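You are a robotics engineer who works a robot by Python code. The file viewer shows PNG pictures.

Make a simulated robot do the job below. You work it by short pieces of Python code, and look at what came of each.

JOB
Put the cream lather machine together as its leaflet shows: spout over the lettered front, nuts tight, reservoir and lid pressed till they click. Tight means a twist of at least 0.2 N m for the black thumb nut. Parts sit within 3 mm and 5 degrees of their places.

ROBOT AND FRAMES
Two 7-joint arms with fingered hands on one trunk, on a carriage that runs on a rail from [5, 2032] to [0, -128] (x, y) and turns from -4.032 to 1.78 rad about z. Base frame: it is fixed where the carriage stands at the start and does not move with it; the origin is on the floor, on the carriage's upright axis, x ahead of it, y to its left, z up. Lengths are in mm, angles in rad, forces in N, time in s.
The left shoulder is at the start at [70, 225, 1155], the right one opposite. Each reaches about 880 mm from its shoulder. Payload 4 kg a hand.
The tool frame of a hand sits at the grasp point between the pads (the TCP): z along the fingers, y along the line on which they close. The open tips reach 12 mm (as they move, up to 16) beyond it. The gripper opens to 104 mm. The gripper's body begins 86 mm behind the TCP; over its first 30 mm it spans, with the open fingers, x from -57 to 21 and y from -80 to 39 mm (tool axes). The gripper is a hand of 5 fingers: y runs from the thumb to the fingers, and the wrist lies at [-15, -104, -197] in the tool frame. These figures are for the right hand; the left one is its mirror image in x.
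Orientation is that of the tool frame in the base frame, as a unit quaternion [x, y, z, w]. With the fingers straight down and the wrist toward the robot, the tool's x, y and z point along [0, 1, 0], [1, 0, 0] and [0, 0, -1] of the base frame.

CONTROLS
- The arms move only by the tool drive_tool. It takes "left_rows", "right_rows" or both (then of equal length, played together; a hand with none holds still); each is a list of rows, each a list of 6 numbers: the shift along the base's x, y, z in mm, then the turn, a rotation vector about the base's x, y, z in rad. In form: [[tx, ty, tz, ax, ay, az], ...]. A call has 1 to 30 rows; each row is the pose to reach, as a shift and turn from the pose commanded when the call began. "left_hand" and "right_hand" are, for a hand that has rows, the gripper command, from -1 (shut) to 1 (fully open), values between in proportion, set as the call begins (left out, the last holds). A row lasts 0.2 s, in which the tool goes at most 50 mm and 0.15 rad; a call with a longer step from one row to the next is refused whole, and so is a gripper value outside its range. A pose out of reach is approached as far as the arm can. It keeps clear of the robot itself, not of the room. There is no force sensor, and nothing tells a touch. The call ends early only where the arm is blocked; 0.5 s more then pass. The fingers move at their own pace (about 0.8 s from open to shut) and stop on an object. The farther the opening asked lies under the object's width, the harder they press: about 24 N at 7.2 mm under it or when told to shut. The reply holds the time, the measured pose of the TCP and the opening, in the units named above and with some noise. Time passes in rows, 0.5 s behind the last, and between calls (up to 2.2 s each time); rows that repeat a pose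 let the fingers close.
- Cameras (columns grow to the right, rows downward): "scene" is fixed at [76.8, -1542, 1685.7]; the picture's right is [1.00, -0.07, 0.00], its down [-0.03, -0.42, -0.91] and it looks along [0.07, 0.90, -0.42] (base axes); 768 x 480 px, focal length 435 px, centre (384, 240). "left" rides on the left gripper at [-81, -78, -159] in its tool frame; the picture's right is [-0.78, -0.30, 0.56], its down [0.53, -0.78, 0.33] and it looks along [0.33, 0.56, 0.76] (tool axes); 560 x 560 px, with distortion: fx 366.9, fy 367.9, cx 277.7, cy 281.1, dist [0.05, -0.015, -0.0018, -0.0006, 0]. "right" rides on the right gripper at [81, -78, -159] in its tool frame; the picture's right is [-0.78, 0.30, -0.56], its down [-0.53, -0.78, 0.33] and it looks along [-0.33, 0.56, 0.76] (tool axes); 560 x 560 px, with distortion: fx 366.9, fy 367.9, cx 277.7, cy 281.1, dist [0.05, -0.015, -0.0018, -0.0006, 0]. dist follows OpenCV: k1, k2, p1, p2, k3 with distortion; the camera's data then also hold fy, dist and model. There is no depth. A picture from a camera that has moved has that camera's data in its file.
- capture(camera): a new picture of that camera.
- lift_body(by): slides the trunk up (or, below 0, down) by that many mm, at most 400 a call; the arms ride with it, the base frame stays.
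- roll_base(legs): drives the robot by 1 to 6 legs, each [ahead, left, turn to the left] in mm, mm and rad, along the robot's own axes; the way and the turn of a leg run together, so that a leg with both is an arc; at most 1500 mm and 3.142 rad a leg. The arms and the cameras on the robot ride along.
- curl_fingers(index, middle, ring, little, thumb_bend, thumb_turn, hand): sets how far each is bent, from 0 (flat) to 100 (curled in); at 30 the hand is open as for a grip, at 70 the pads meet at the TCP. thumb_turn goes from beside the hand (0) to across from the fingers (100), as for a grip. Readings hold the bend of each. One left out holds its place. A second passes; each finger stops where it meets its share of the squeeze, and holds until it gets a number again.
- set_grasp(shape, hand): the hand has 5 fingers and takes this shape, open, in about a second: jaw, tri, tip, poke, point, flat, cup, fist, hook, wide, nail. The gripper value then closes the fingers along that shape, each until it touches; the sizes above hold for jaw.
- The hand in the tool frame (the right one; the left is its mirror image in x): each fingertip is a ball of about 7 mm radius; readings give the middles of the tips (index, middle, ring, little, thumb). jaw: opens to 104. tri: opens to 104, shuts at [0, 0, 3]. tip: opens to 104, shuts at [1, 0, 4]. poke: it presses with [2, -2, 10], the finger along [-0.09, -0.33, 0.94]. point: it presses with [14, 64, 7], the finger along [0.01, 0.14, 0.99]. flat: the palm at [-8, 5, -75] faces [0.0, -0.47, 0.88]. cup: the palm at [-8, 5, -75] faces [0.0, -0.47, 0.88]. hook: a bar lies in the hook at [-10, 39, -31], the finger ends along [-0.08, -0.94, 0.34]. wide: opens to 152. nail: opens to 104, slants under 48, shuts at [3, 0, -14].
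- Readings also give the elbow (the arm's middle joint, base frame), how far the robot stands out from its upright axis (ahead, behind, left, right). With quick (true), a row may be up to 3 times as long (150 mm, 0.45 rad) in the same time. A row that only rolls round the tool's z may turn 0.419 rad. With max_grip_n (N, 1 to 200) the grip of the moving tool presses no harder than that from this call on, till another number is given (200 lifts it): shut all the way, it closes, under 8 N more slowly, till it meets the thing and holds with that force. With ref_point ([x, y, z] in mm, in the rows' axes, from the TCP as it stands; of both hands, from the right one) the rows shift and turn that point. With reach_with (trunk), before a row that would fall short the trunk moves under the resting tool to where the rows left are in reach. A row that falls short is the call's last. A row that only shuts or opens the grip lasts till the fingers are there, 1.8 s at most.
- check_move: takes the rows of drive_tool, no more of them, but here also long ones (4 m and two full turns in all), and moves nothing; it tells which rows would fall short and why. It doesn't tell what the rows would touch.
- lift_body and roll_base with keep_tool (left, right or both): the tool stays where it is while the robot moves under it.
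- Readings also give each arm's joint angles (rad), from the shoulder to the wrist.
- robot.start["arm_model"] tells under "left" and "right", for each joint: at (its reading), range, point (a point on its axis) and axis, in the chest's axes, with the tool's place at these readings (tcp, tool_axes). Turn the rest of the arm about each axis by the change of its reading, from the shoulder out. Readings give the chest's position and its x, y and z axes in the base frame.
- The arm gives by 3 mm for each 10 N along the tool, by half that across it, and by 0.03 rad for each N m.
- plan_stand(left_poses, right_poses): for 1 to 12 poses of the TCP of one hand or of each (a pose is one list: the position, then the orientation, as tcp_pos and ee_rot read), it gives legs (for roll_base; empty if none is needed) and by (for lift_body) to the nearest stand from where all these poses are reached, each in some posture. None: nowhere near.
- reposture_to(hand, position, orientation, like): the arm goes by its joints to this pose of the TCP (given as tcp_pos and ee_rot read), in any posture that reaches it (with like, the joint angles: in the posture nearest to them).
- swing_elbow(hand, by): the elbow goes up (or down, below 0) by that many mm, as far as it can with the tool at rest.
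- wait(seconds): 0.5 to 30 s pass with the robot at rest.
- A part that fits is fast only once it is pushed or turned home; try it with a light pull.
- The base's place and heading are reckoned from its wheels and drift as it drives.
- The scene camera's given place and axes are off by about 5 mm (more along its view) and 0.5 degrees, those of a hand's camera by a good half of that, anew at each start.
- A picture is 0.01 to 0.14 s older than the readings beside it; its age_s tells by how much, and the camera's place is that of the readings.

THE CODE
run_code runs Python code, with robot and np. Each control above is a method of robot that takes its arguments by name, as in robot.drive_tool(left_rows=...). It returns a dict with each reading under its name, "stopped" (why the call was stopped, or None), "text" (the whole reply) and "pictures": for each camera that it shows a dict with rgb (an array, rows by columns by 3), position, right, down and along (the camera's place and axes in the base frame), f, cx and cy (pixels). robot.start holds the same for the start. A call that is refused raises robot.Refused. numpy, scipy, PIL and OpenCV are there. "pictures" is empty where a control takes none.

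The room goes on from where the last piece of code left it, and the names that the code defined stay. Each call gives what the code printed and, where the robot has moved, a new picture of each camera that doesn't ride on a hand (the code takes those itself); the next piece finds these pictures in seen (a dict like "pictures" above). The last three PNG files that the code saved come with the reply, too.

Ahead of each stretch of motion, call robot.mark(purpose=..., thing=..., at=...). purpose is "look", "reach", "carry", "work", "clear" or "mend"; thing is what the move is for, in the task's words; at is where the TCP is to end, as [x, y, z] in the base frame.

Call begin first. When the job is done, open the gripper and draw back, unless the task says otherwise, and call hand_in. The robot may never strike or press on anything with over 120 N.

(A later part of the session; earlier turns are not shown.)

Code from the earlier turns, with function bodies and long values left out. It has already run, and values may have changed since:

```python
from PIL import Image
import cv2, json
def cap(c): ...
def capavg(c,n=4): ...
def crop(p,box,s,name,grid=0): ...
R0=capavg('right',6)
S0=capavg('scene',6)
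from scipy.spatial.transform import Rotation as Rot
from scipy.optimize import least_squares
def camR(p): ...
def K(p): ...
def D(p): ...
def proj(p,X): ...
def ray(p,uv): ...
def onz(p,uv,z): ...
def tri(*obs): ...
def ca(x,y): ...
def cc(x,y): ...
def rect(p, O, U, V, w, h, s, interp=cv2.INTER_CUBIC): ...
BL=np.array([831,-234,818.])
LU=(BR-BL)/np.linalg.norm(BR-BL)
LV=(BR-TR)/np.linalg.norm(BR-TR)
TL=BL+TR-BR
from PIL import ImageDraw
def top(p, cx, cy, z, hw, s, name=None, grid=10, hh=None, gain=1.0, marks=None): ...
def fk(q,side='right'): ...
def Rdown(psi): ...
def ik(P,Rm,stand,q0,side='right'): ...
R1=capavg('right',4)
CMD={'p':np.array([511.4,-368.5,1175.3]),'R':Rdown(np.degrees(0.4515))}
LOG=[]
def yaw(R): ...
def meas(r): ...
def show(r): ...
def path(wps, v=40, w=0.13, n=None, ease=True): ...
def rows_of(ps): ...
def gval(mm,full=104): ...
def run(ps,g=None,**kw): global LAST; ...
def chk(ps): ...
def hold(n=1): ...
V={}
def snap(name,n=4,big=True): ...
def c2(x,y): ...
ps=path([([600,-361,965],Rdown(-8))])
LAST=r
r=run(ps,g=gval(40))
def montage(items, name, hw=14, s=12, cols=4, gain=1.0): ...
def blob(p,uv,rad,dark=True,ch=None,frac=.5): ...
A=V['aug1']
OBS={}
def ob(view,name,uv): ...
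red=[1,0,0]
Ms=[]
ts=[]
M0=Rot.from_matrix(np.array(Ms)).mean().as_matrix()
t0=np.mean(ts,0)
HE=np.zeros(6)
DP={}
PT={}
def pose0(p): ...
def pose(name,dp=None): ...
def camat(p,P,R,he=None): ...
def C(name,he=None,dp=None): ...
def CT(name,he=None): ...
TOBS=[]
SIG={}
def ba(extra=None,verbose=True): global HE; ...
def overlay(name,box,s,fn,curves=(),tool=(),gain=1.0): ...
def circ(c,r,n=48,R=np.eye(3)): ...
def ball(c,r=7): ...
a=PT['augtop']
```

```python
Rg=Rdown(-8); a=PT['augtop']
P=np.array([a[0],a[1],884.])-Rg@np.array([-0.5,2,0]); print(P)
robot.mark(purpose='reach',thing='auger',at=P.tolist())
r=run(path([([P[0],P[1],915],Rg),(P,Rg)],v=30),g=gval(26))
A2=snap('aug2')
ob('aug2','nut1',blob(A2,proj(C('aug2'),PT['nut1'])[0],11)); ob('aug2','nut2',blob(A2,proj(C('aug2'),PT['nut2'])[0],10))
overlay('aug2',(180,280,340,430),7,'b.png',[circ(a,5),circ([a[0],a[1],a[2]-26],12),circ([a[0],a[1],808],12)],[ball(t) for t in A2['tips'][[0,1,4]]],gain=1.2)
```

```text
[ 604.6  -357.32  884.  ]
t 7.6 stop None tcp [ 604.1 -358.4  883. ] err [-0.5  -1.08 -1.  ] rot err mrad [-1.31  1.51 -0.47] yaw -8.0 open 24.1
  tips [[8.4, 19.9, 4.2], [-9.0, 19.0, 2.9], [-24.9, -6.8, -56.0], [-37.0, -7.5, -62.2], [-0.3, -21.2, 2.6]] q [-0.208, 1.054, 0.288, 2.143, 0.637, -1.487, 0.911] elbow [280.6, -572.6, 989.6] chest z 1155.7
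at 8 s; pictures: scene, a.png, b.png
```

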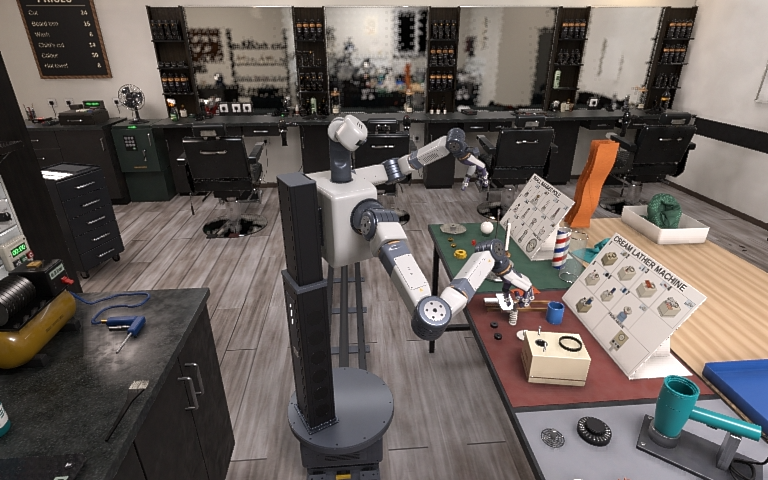

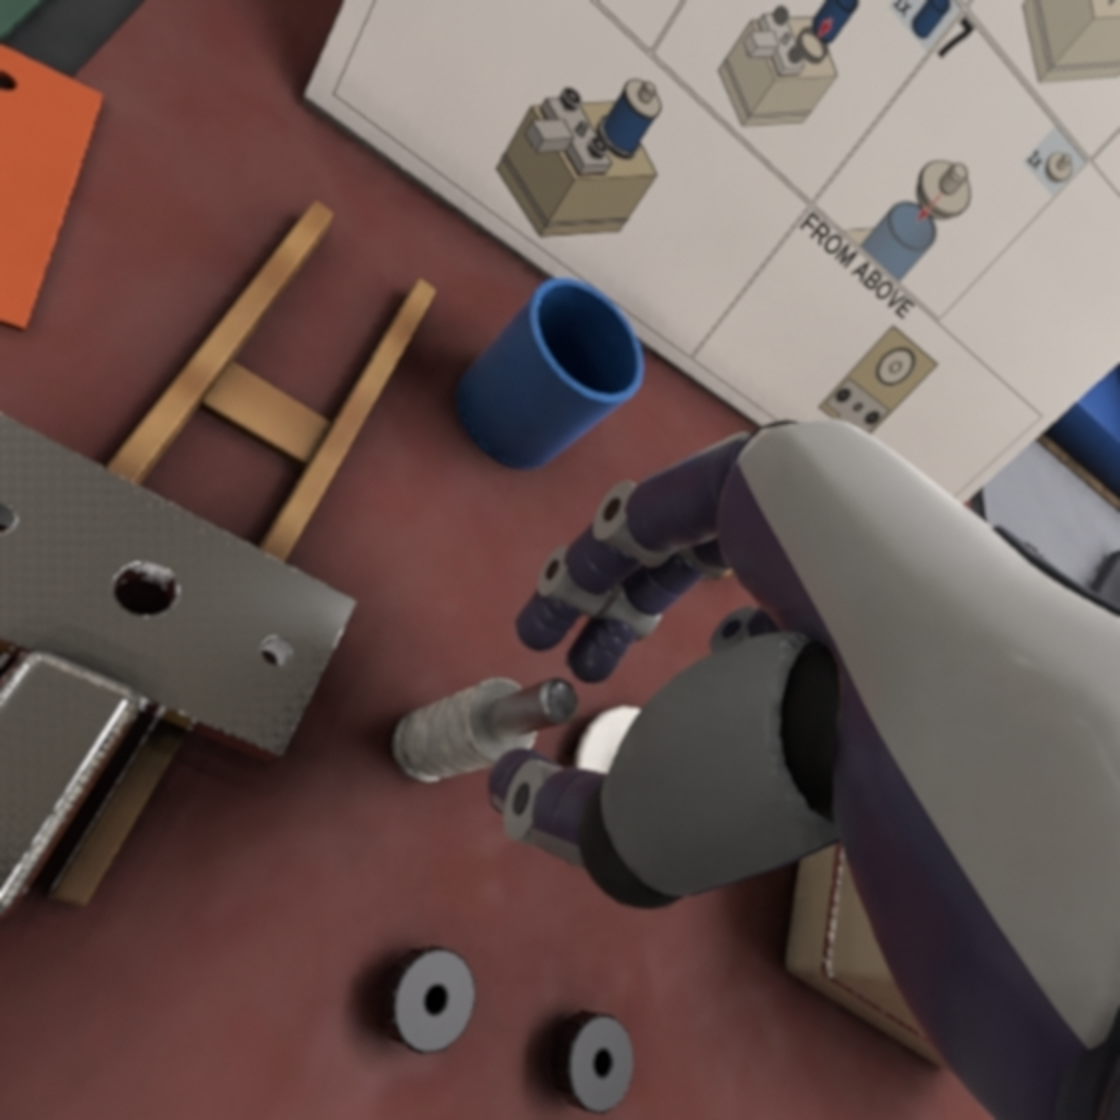

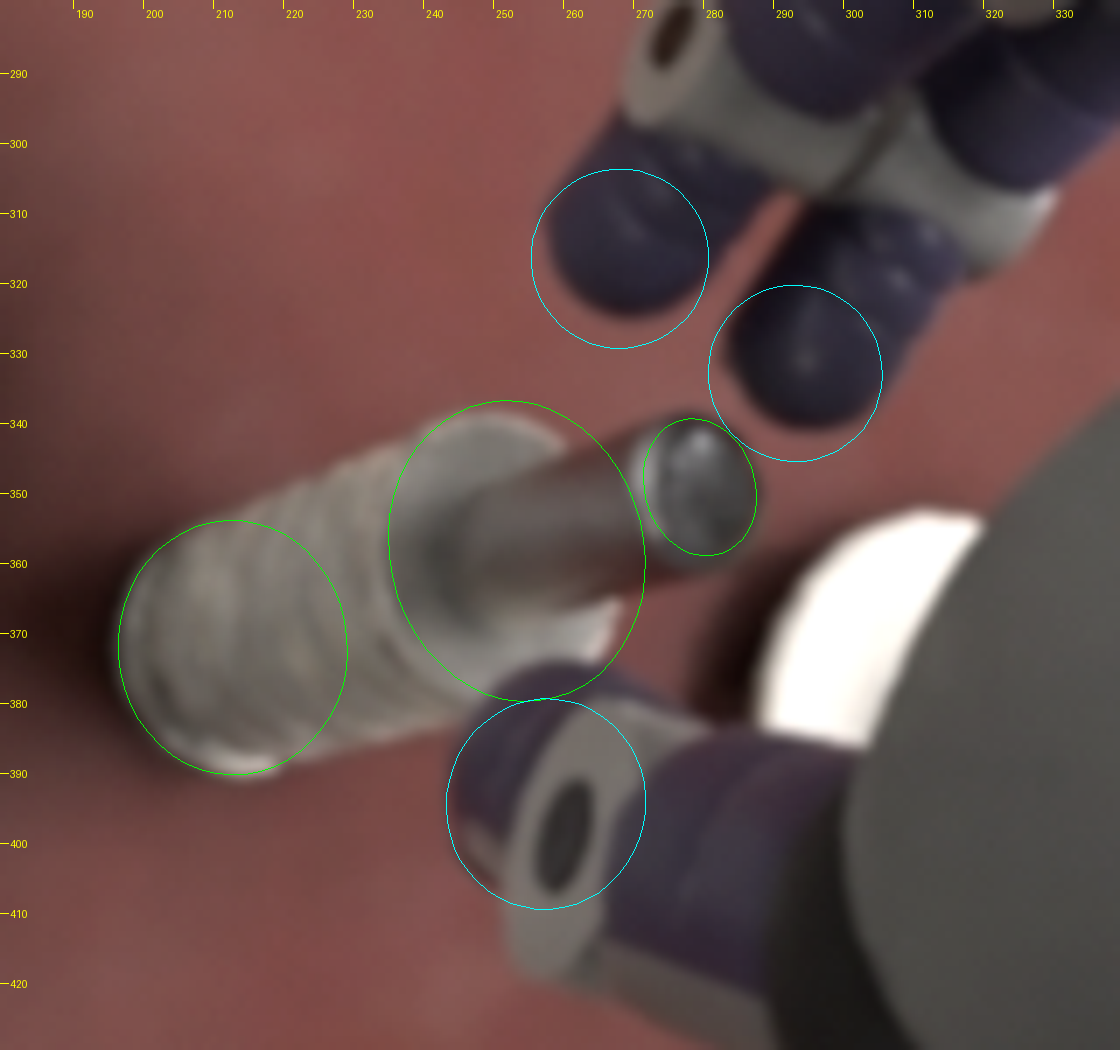

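```python
ob('aug2','augtop',(279.3,349.1)); ob('aug2','leafBL',c2(304,97)); ob('aug2','gBR',c2(103,96)); ob('aug2','spBR',c2(357,603))
# leaflet features by local plane-warped correlation
def track(name,src,dst,X,U,Vv,hw=7,s=3,sr=4):
    X=np.array(X); g=lambda v,h: cv2.cvtColor(rect(C(v),X-h*U-h*Vv,U,Vv,2*h,2*h,s),cv2.COLOR_RGB2GRAY).astype(np.float32)
    a=cv2.GaussianBlur(g(src,hw),(0,0),2); b=cv2.GaussianBlur(g(dst,hw+sr),(0,0),2); m=cv2.matchTemplate(b,a,cv2.TM_CCOEFF_NORMED)
    _,mx,_,(i,j)=cv2.minMaxLoc(m)
    if mx<.85 or min(i,j)==0 or max(i,j)==m.shape[0]-1: return None
    di=.5*(m[j,i-1]-m[j,i+1])/(m[j,i-1]-2*m[j,i]+m[j,i+1]); dj=.5*(m[j-1,i]-m[j+1,i])/(m[j-1,i]-2*m[j,i]+m[j+1,i])
    Y=X+U*((i+di)/s-sr)+Vv*((j+dj)/s-sr); uv=proj(C(dst),Y)[0]
    if uv.min()<12 or uv.max()>548: return None
    ob(dst,name,uv); SIG[name]=.3; return mx
TLn=TL+PT['leafBL']-BL
LF={'L6':(113,127),'L7':(213,127),'L5':(15,127),'Lres':(164,150),'Llid':(259,160),'Lfin':(115,224),'Lnut':(89,235),'Lfrom':(307,233),'Lfa':(215,209),'Li5':(97,126),'Li6':(197,126),'Li7':(298,126),'L3':(213,40),'L4':(313,40),'Lg':(250,66),'L2':(150,67)}
for n,(u,v) in LF.items():
    X=PT.get(n,TLn+u*LU+v*LV); ob('R0',n,proj(C('R0'),X)[0]); res=[(d,track(n,'R0',d,X,LU,LV,hw=11,sr=5)) for d in ['R1','aug1','aug2']]
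    if all(x[1] is None for x in res): del OBS[('R0',n)]
TOBS=[('aug1',A['tips'][0],np.array([273.8,301.8]),2),('aug1',A['tips'][1],np.array([297.6,318.6]),2),('aug2',A2['tips'][0],np.array([269.8,313.2]),2),('aug2',A2['tips'][1],np.array([295,329.8]),2),('aug2',A2['tips'][4],np.array([259,391.]),3)]
ba()
P_,R_=pose('aug2'); print('auger top in tool',R_.T@(PT['augtop']-P_))
```

```text
HE [-0.68  0.89  2.07 -1.07  7.39  0.19] +- [1.   1.37 1.8  2.93 2.33 3.34] cost 12.3
  R0 [-0.51 -0.13 -0.76  0.72  1.39  0.02]
  R1 [-0.04  0.24  0.07  0.35  0.22  0.38]
  S [ 0.99 -0.85 -0.73 -0.84 -5.78  4.97]
  aug1 [-0.18 -0.15  0.43 -0.41 -0.39 -0.77]
  aug2 [ 0.25 -0.07 -0.29 -0.04 -0.01  0.55]
  L4 [ 967.22 -537.58 1034.49] +- [2.33 2.04 2.4 ] res [('R0', 0.0), ('aug1', 0.0)]
  L6 [ 923.49 -338.97  958.42] +- [2.32 1.71 2.47] res [('R0', 0.3), ('R1', 0.1), ('aug1', 0.2)]
  L7 [ 924.04 -438.57  958.99] +- [1.97 1.77 2.33] res [('R0', 0.1), ('aug1', 0.1), ('aug2', 0.1)]
  Lfa [ 883.21 -440.43  888.47] +- [1.91 1.7  2.36] res [('R0', 0.0), ('aug1', 0.0), ('aug2', 0.0)]
  Lfin [ 875.13 -340.9   875.59] +- [2.09 1.6  2.46] res [('R0', 0.2), ('aug1', 0.1), ('aug2', 0.1)]
  Lfrom [ 871.76 -531.5   868.29] +- [1.94 1.85 2.36] res [('R0', 0.0), ('aug2', 0.0)]
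  Lg [ 954.21 -474.98 1011.99] +- [2.36 1.93 2.39] res [('R0', 0.1), ('aug1', 0.0)]
  Li5 [ 921.79 -322.99  960.86] +- [5.73 1.73 4.38] res [('R0', 0.1), ('R1', 0.1)]
  Li6 [ 924.26 -422.43  959.9 ] +- [2.49 1.82 2.45] res [('R0', 0.0), ('aug1', 0.0)]
  Li7 [ 924.61 -522.7   960.11] +- [1.97 1.87 2.33] res [('R0', 0.1), ('aug1', 0.0), ('aug2', 0.0)]
  Llid [ 907.96 -483.87  930.79] +- [1.92 1.79 2.32] res [('R0', 0.1), ('aug1', 0.1), ('aug2', 0.1)]
  Lnut [ 869.52 -315.26  865.8 ] +- [1.93 1.57 2.46] res [('R0', 0.0), ('R1', 0.2), ('aug1', 0.1), ('aug2', 0.0)]
  Lres [ 912.14 -389.63  939.23] +- [2.64 1.76 2.54] res [('R0', 0.0), ('aug1', 0.0)]
  augtop [ 605.24 -358.39  886.44] +- [1.1  1.16 2.07] res [('aug1', 0.6), ('R1', 0.3), ('R0', 0.6), ('S', 0.2), ('aug2', 0.3)]
  bore [ 593.53 -591.7   904.88] +- [1.33 1.38 2.17] res [('R0', 0.1), ('R1', 0.1), ('S', 0.0)]
  boxFL [ 571.15 -532.08  903.02] +- [1.14 1.46 1.97] res [('aug1', 0.2), ('R0', 0.5), ('S', 0.3)]
  g1 [ 758.26 -157.22  808.11] +- [2.37 1.81 3.3 ] res [('R0', 0.1), ('R1', 0.1), ('S', 0.1)]
  g2 [ 687.88 -173.81  808.7 ] +- [2.   1.61 3.15] res [('R0', 0.0), ('R1', 0.0), ('S', 0.1)]
  gBR [ 780.11 -177.22  805.05] +- [2.37 1.71 3.13] res [('aug1', 0.4), ('R1', 0.4), ('R0', 0.5), ('S', 0.1), ('aug2', 0.3)]
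  gc [ 723.36 -165.11  807.79] +- [2.18 1.71 3.22] res [('R0', 0.0), ('R1', 0.0), ('S', 0.0)]
  leafBL [ 839.37 -226.73  808.55] +- [2.43 1.64 2.95] res [('aug1', 0.6), ('R1', 0.2), ('R0', 0.3), ('S', 0.3), ('aug2', 0.4)]
  nut1 [ 535.53 -376.59  820.65] +- [1.   1.15 1.91] res [('R0', 0.1), ('R1', 0.1), ('aug1', 0.1), ('S', 0.2), ('aug2', 0.1)]
  nut2 [ 528.57 -438.06  820.38] +- [1.   1.17 1.83] res [('R0', 0.1), ('R1', 0.1), ('aug1', 0.1), ('S', 0.1), ('aug2', 0.1)]
  spBR [ 630.97 -313.85  831.79] +- [1.39 1.22 2.91] res [('aug1', 0.6), ('R1', 0.8), ('R0', 1.0), ('aug2', 0.3)]
auger top in tool [-0.48  0.66 -3.13]
at 8 s; pictures: none, as the robot has not moved
```

```python
P=CMD['p']+[0,0,-2]
r=run([(P,Rg)]*4,g=-1,max_grip_n=8)
A3=snap('aug3',big=False)
overlay('aug3',(180,280,340,430),7,'b.png',[circ(PT['augtop'],5),circ(PT['augtop']-[0,0,26],12),circ(PT['augtop']-[0,0,80],12)],[ball(t) for t in A3['tips'][[0,1,4]]],gain=1.2)
```

```text
t 8.9 stop None tcp [ 605.  -357.9  881. ] err [ 0.4  -0.58 -1.  ] rot err mrad [-1.31  1.51 -0.47] yaw -8.0 open 5.0
  tips [[9.3, 7.0, 4.4], [-9.2, 8.6, 3.8], [-24.9, -6.8, -56.0], [-35.7, -8.0, -61.5], [-0.5, -10.9, 3.0]] q [-0.209, 1.052, 0.286, 2.142, 0.632, -1.484, 0.911] elbow [280.6, -572.6, 989.6] chest z 1155.7
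at 9 s; pictures: scene, b.png
```

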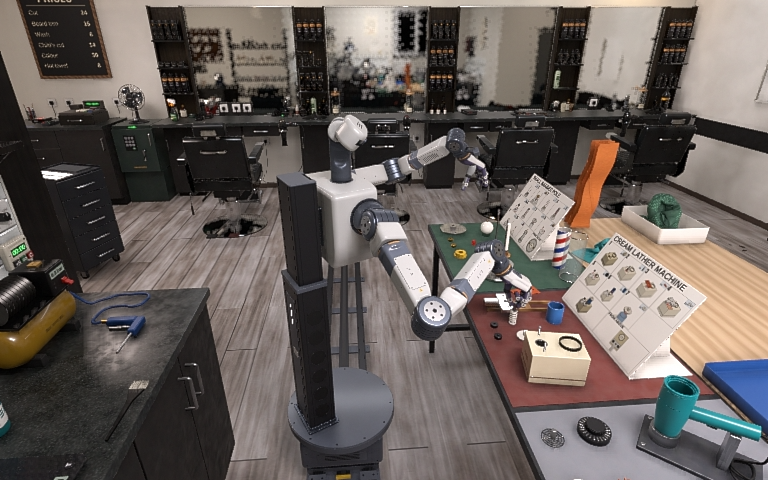

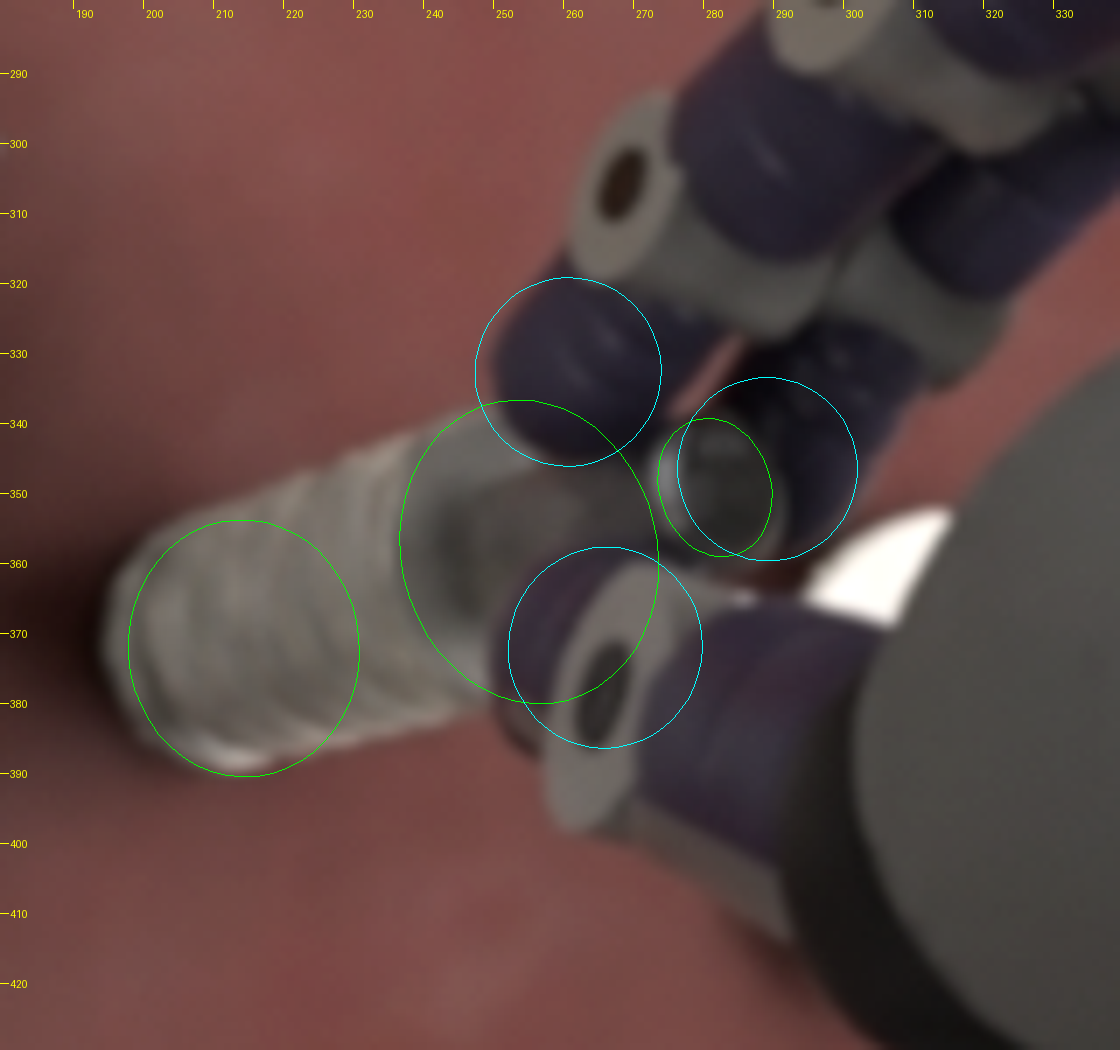

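```python
b=PT['bore']; Rg2=Rdown(-10.5)
robot.mark(purpose='carry',thing='auger',at=[b[0]-1,b[1],928])
P=CMD['p'].copy()
r=run(path([(P+[0,0,25],Rg),([600,-400,985],Rg),([590,-500,1028],Rg2),([b[0]-8,b[1],1025],Rg2)],v=38))
A4=snap('aug4')
P_,R_=pose('aug3'); at=R_.T@(PT['augtop']-P_)
overlay('aug4',(130,290,330,460),6,'b.png',[circ(b,13),circ(b,17)],[circ(at,5),circ(at+[0,0,26],12),circ(at+[0,0,80],12)],gain=1.0)
```

```text
t 11.5 stop None tcp [ 583.4 -592.5 1023.2] err [-2.13 -0.8  -1.8 ] rot err mrad [0.   0.   1.94] yaw -10.4 open 3.7
  tips [[9.5, 5.1, 3.7], [-9.2, 9.9, 4.0], [-24.8, -4.6, -65.1], [-36.7, -4.8, -70.8], [-0.7, -9.1, 1.8]] q [-0.286, 1.004, 1.159, 1.824, 0.901, -1.765, 0.155] elbow [255.9, -582.6, 990.7] chest z 1155.1
at 11 s; pictures: scene, a.png, b.png
```

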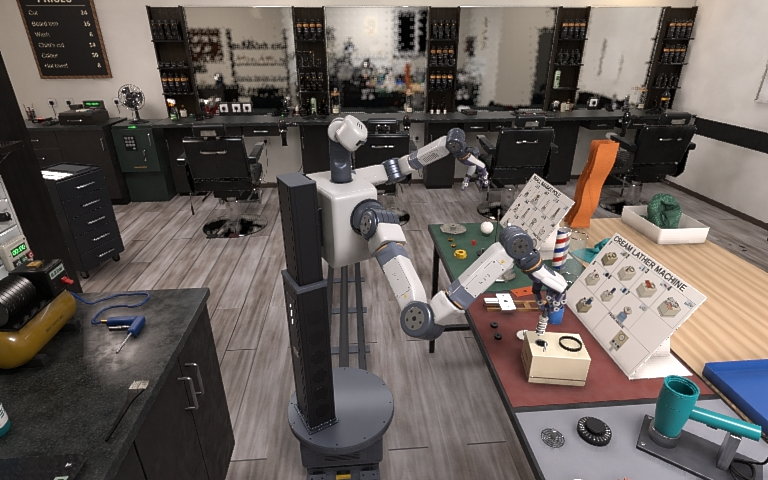

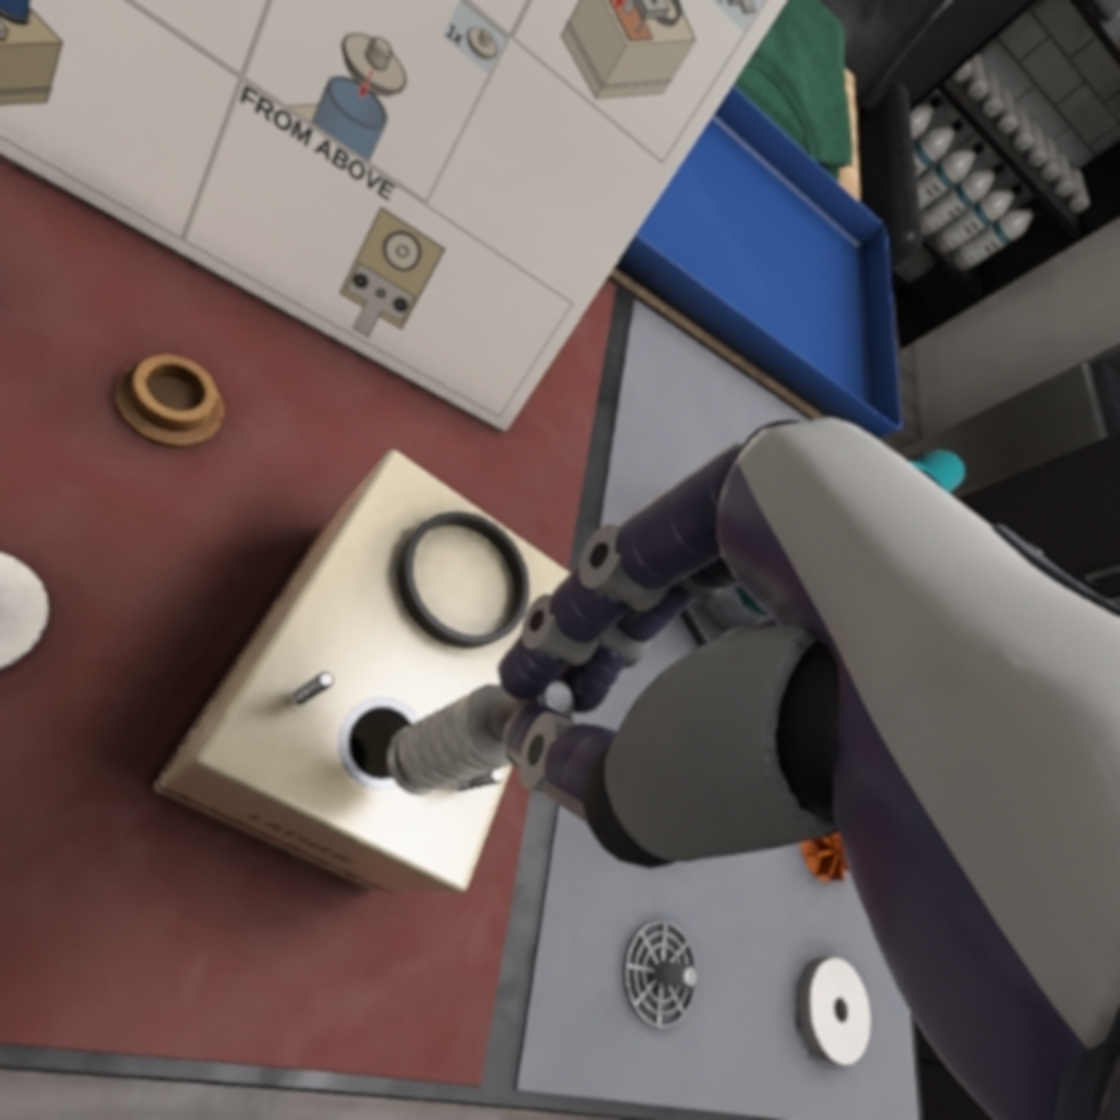

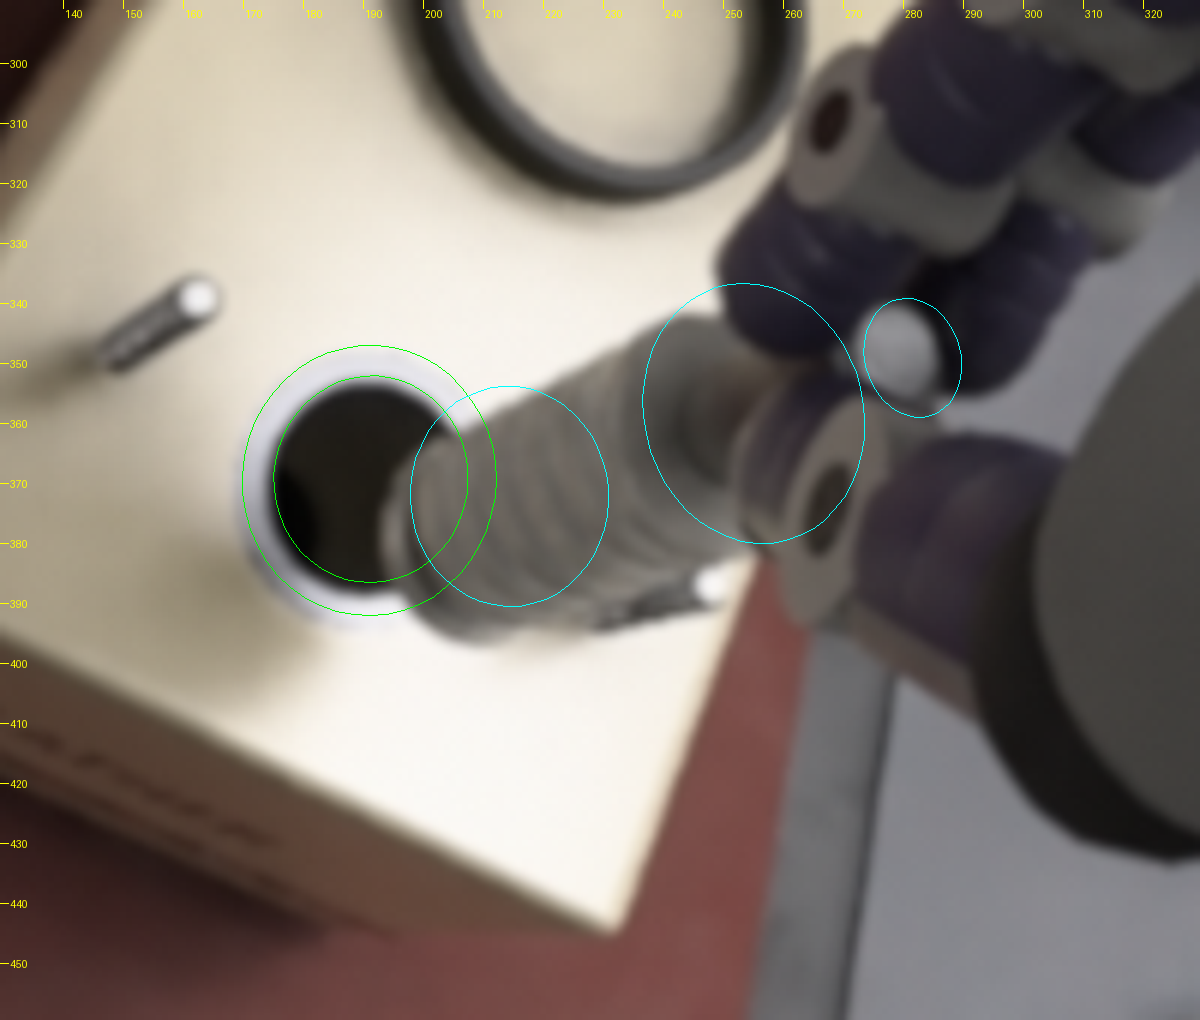

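```python
S1=capavg('scene',6); V['S1']=S1
def CS(p):
    c=C('S'); q=dict(c); q['rgb']=p['rgb']; return q
def overlayS(p,box,s,fn,curves=()):
    old=V['S']['rgb']; V['S']['rgb']=p['rgb']; overlay('S',box,s,fn,curves); V['S']['rgb']=old
for n in LF:
    if ('R0',n) in OBS and n in PT: track(n,'aug1' if ('aug1',n) in OBS else 'R0','aug4',PT[n],LU,LV,hw=11,sr=5)
ob('aug4','s1',blob(A4,(162,339),5,dark=False)); ob('aug4','boxFL',c2(197,762)); ob('aug4','boxFR',c2(466,890)); ob('aug4','boxBL',c2(394,449)); ob('aug4','s2',(248,386.5)); ob('aug4','bore',(190.3,370.3))
ob('R0','boxFR',ca(1150,1092)); ob('R0','boxBL',ca(1107,664)); ob('S','boxFR',cc(566,729)); ob('S','boxBL',cc(981,531)); ob('R1','s2',blob(R1,c2(658,1066),3.5,dark=False)); ob('S','s1',cc(630,467)); ob('S','s2',cc(679,615))
for n in ['boxFR','boxBL','s2']: SIG[n]=.6
SIG[('aug4','bore')]=.5
ba(verbose=False)
for n in ['bore','s1','s2','boxFL','boxFR','boxBL']: print(n,PT[n],[(k[0],(proj(C(k[0]),PT[n])[0]-uv).round(1).tolist()) for k,uv in OBS.items() if k[1]==n])
print(DP['aug4'],pose('aug4')[0]-CMD['p'])
P_,R_=pose('aug4'); T=P_+R_@at
overlayS(S1,(515,285,575,355),14,'a.png',[circ(T,5),circ(T-[0,0,26],12),circ(T-[0,0,80],12),circ(PT['bore'],13)])
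overlay('aug4',(180,325,300,410),10,'b.png',[],[],gain=1.5)
```

```text
HE [-0.58  1.15  2.19 -0.06  6.68 -3.4 ] +- [0.9  1.33 1.72 2.73 1.96 2.26] cost 17.7
bore [ 592.76 -591.28  904.55] [('R0', [-0.2, -0.1]), ('R1', [0.1, -0.1]), ('S', [-0.2, 0.1]), ('aug4', [0.3, 0.3])]
s1 [ 600.24 -557.24  934.79] [('aug4', [-0.0, 0.0]), ('S', [0.2, -0.0])]
s2 [ 586.74 -627.83  933.32] [('aug4', [-0.0, -0.1]), ('R1', [-0.2, 0.2]), ('S', [0.4, -0.2])]
boxFL [ 570.1  -531.69  902.79] [('aug1', [-0.0, 0.6]), ('R0', [-0.1, -0.2]), ('S', [-0.3, 0.4]), ('aug4', [0.1, -0.6])]
boxFR [ 549.16 -640.3   902.44] [('aug4', [0.2, 0.0]), ('R0', [-0.3, -0.2]), ('S', [-0.2, 0.0])]
boxBL [ 719.19 -560.82  903.87] [('aug4', [-0.1, -0.2]), ('R0', [0.2, 0.3]), ('S', [-0.1, 0.1])]
[ 0.29 -0.1   0.08 -0.48  0.08  0.75] [-0.56 -0.42 -0.64]
at 11 s; pictures: a.png, b.png
```

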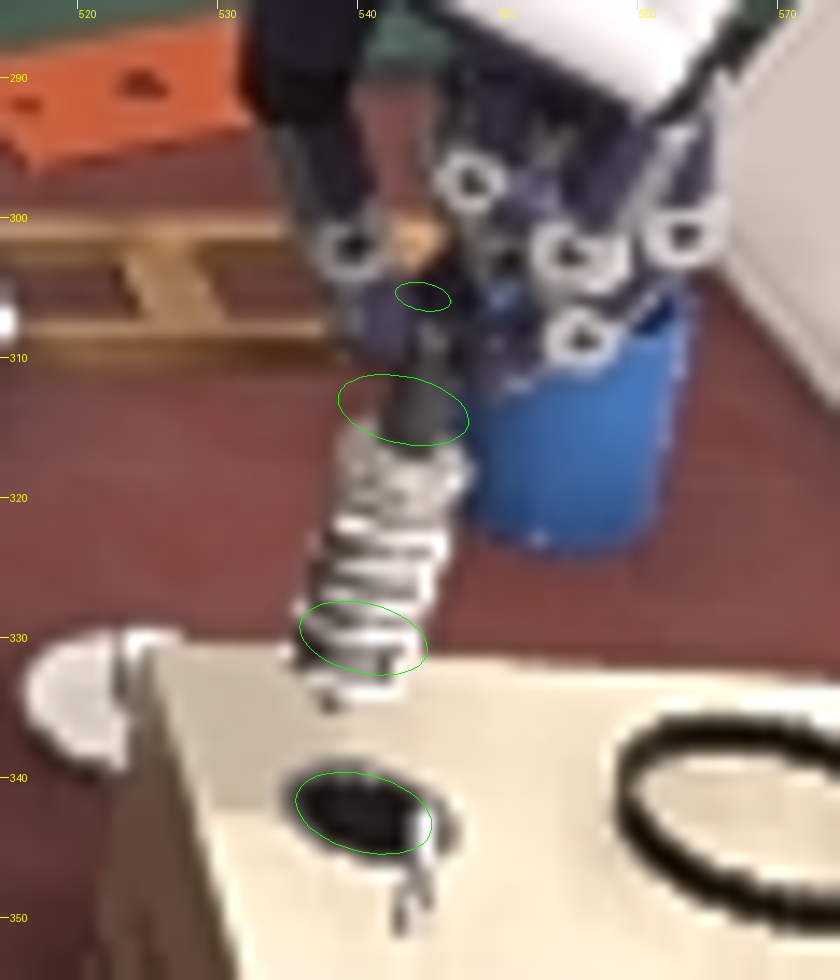

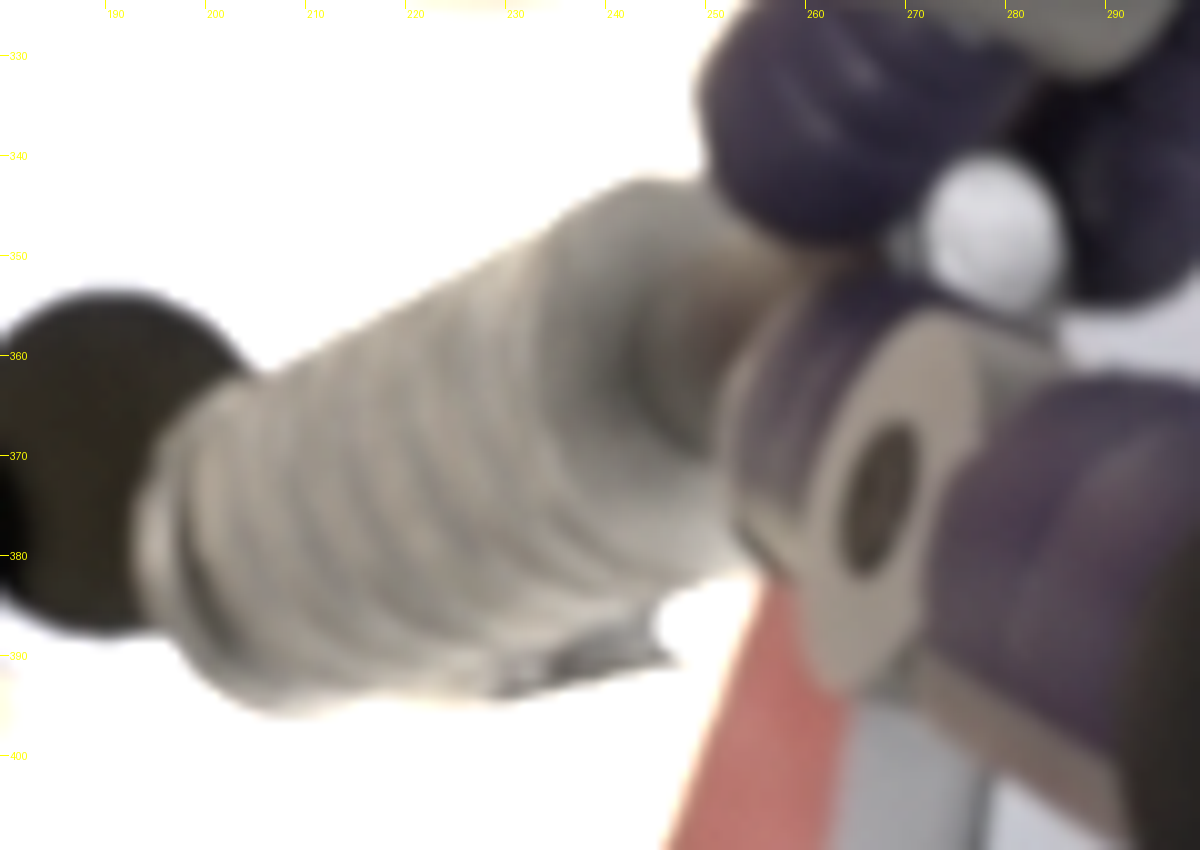

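```python
def fitaug(view,uvs,suv=None):
    c=CT(view); P_,R_=pose(view)
    def f(x):
        ax=np.array([x[3],x[4],1.]); ax/=np.linalg.norm(ax); o=[]
        for L,uv,s in uvs: o.append((proj(c,x[:3]+L*ax)[0]-uv)/s)
        for L,uv,s in (suv or []): o.append((proj(C('S'),P_+R_@(x[:3]+L*ax))[0]-uv)/s)
        o.append((x[:2]-[0,1])/2.)
        return np.concatenate(o)
    s=least_squares(f,[0,1,-4,0,0]); ax=np.array([s.x[3],s.x[4],1.]); ax/=np.linalg.norm(ax)
    print('top',s.x[:3],'tilt deg',np.degrees(s.x[3:]),'bottom',s.x[:3]+80*ax,'res',s.fun); return s.x[:3],ax
def Rax(ax): u=np.cross([0,1,0],ax); u/=np.linalg.norm(u); return np.array([u,np.cross(ax,u),ax]).T
t,ax=fitaug('aug4',[(0,(279,348.2),.4),(27,(251.5,362),1.5),(79,(209.5,378),.8)])
t,ax=fitaug('aug4',[(0,(279,348.2),.4),(27,(251.5,362),1.5),(79,(209.5,378),.8)],[(79,(539.8,331.5),.7),(27,(543.3,316.8),.7)])
cs=[circ(t,4.5,R=Rax(ax)),circ(t+27*ax,11.5,R=Rax(ax)),circ(t+79*ax,12,R=Rax(ax))]
overlay('aug4',(180,325,300,410),10,'b.png',[],cs+[ball(x) for x in A4['tips'][[0,1,4]]],gain=1.3)
P_,R_=pose('aug4')
def ballS(c,r=7):
    d=np.array(c)-C('S')['position']; d/=np.linalg.norm(d); u=np.cross(d,[0,0,1]); u/=np.linalg.norm(u); return circ(c,r,R=np.array([u,np.cross(d,u),d]).T)
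overlayS(S1,(515,285,575,355),14,'a.png',[P_+c@R_.T for c in cs]+[ballS(P_+R_@x) for x in A4['tips'][[0,1,4]]])
```

```text
top [ 0.06  1.02 -3.15] tilt deg [ 0.6 -4. ] bottom [ 0.89 -4.54 76.66] res [ 0.05  0.18 -0.3  -1.14  0.07  0.24  0.03  0.01]
top [-2.37  3.33  1.55] tilt deg [ 1.15 -4.51] bottom [-0.77 -2.94 81.29] res [-0.14  0.28 -0.17 -1.22  0.33 -0.02 -1.24  0.04 -0.07 -0.79 -1.19  1.17]
at 11 s; pictures: b.png, a.png
```

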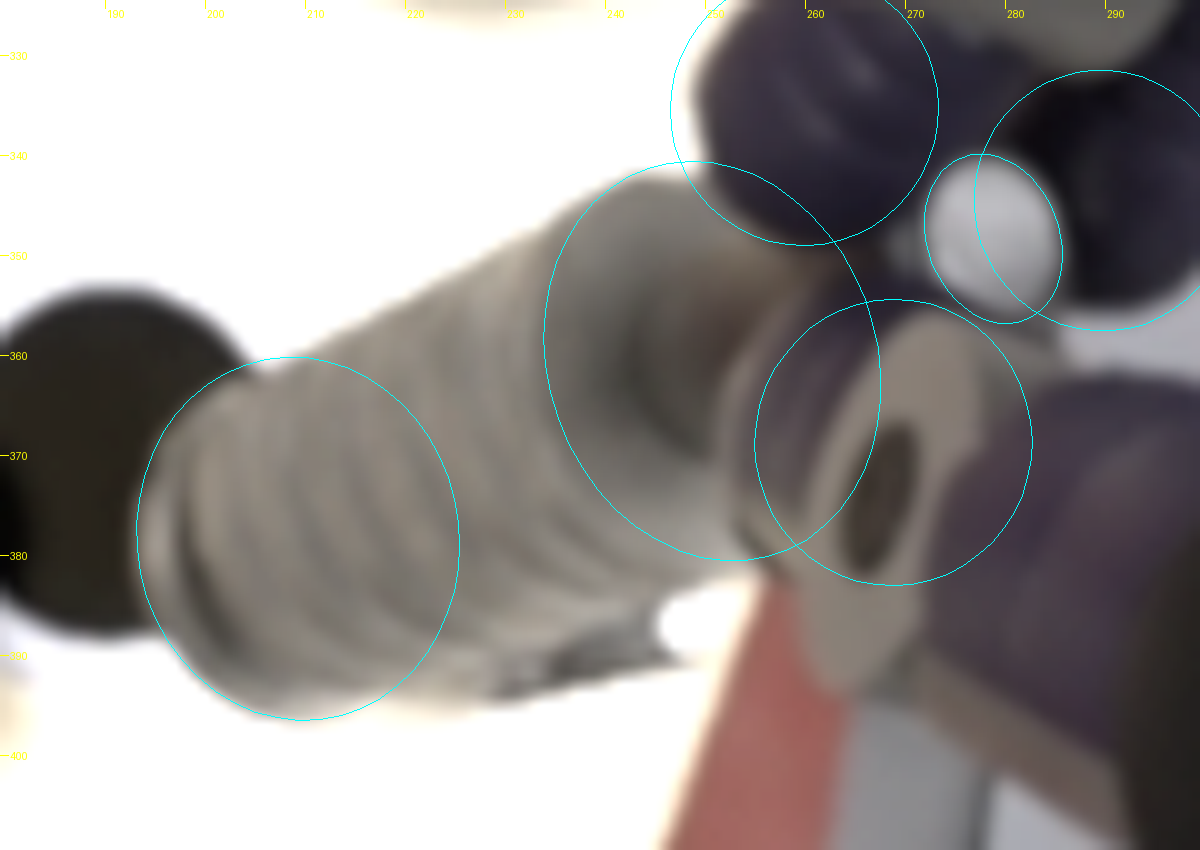

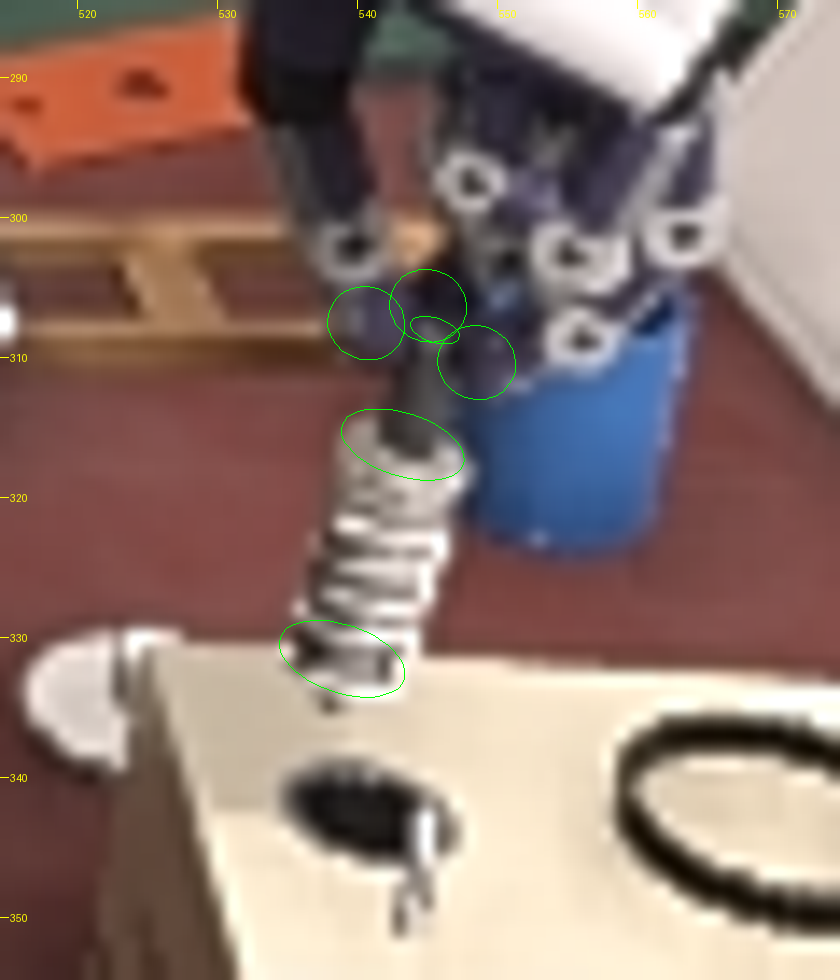

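```python
def align(ax,psi):
    # hand orientation with the tool-frame axis ax pointing straight down
    v=np.cross(ax,[0,0,1.]); ang=np.arcsin(np.linalg.norm(v)); 
    return Rdown(psi)@Rot.from_rotvec(v/(np.linalg.norm(v)+1e-12)*ang).as_matrix()
ax=np.array([np.tan(np.radians(.9)),np.tan(np.radians(-4.3)),1]); ax/=np.linalg.norm(ax)
bot=np.array([0,-3.7,79.]); Ra=align(ax,-10.5); print(Ra@ax)
bias=np.array([-.5,-.5,-.7]); b=PT['bore'].copy()
tp=lambda dz: b+[0,0,dz]-Ra@bot-bias
ps=path([(tp(22),Ra),(tp(8),Ra)],v=14,ease=False)+[(tp(2),Ra),(tp(-3),Ra),(tp(-8),Ra)]
r=run(ps)
A5=snap('aug5'); 
t=bot-80*ax
overlay('aug5',(130,290,330,460),6,'b.png',[circ(b,13),circ(b,17)],[circ(t,4.5,R=Rax(ax)),circ(t+27*ax,11.5,R=Rax(ax)),circ(t+72*ax,12,R=Rax(ax))],gain=1.0)
```

```text
[-0.  0. -1.]
t 13.1 stop None tcp [ 591.7 -589.5  975. ] err [ 0.41 -0.35 -1.29] rot err mrad [-0.2  -0.26  0.4 ] yaw -10.4 open 3.1
  tips [[9.5, 5.1, 3.7], [-9.9, 9.9, 3.7], [-25.5, -4.3, -64.7], [-36.7, -4.8, -70.8], [-0.4, -8.5, 3.1]] q [-0.307, 0.864, 1.112, 1.887, 0.812, -1.609, 0.122] elbow [228.7, -565.9, 953.6] chest z 1155.1
at 13 s; pictures: scene, a.png, b.png
```

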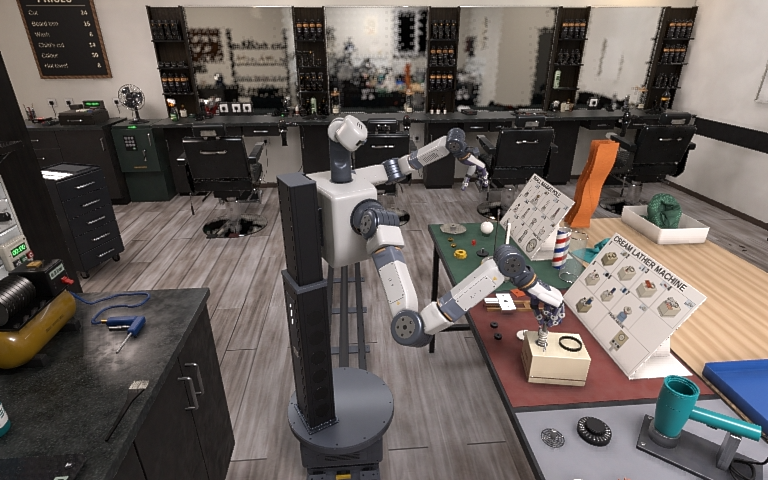

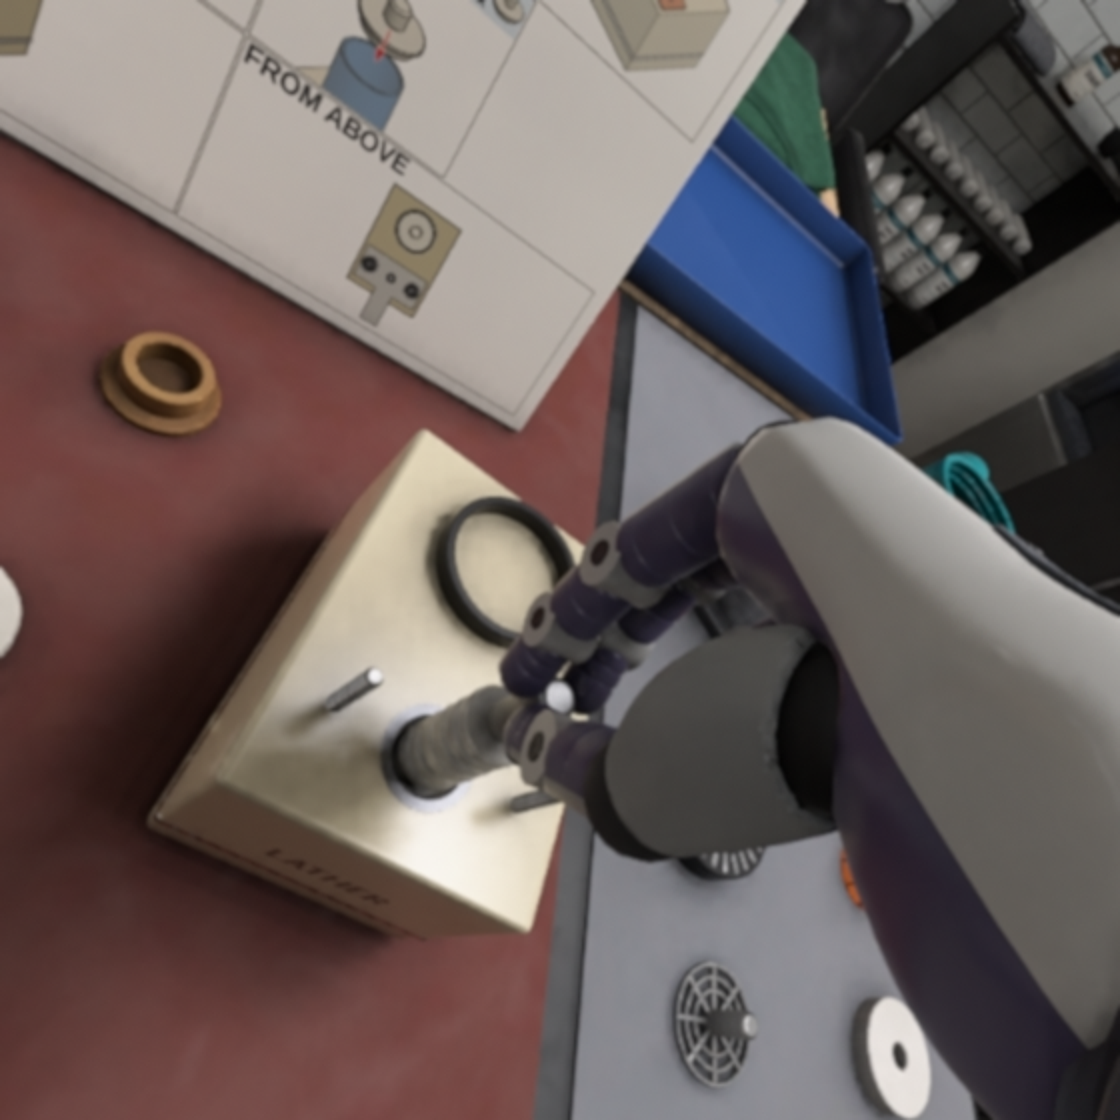

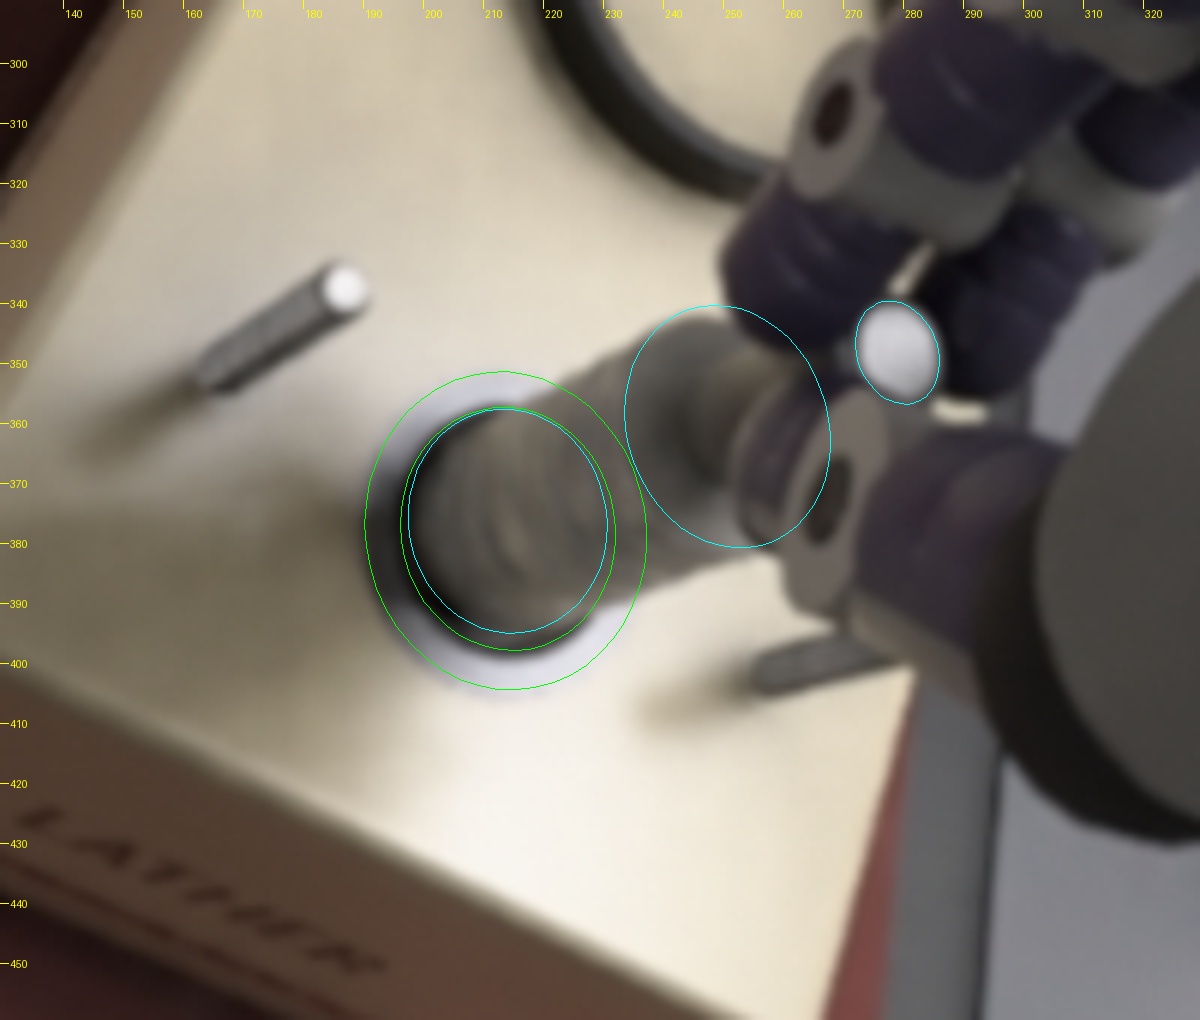

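```python
b=b+[-.7,0,0]
r=run(path([(tp(-53.5),Ra)],v=10))
A6=snap('aug6')
overlay('aug6',(130,270,330,440),6,'b.png',[circ(b,13),circ(b,17)],[circ(t,4.5,R=Rax(ax)),circ(t+27*ax,11.5,R=Rax(ax))],gain=1.3)
```

```text
t 14.8 stop None tcp [ 590.9 -589.6  930.9] err [ 0.31 -0.45  0.11] rot err mrad [ 1.08 -1.79  0.47] yaw -10.4 open 3.8
  tips [[7.3, 4.8, 4.4], [-9.9, 9.9, 3.7], [-25.5, -4.3, -64.7], [-36.7, -4.8, -70.8], [-0.1, -8.4, 1.5]] q [-0.342, 0.78, 1.072, 1.885, 0.775, -1.506, 0.101] elbow [210.0, -557.9, 938.0] chest z 1155.2
at 15 s; pictures: scene, a.png, b.png
```

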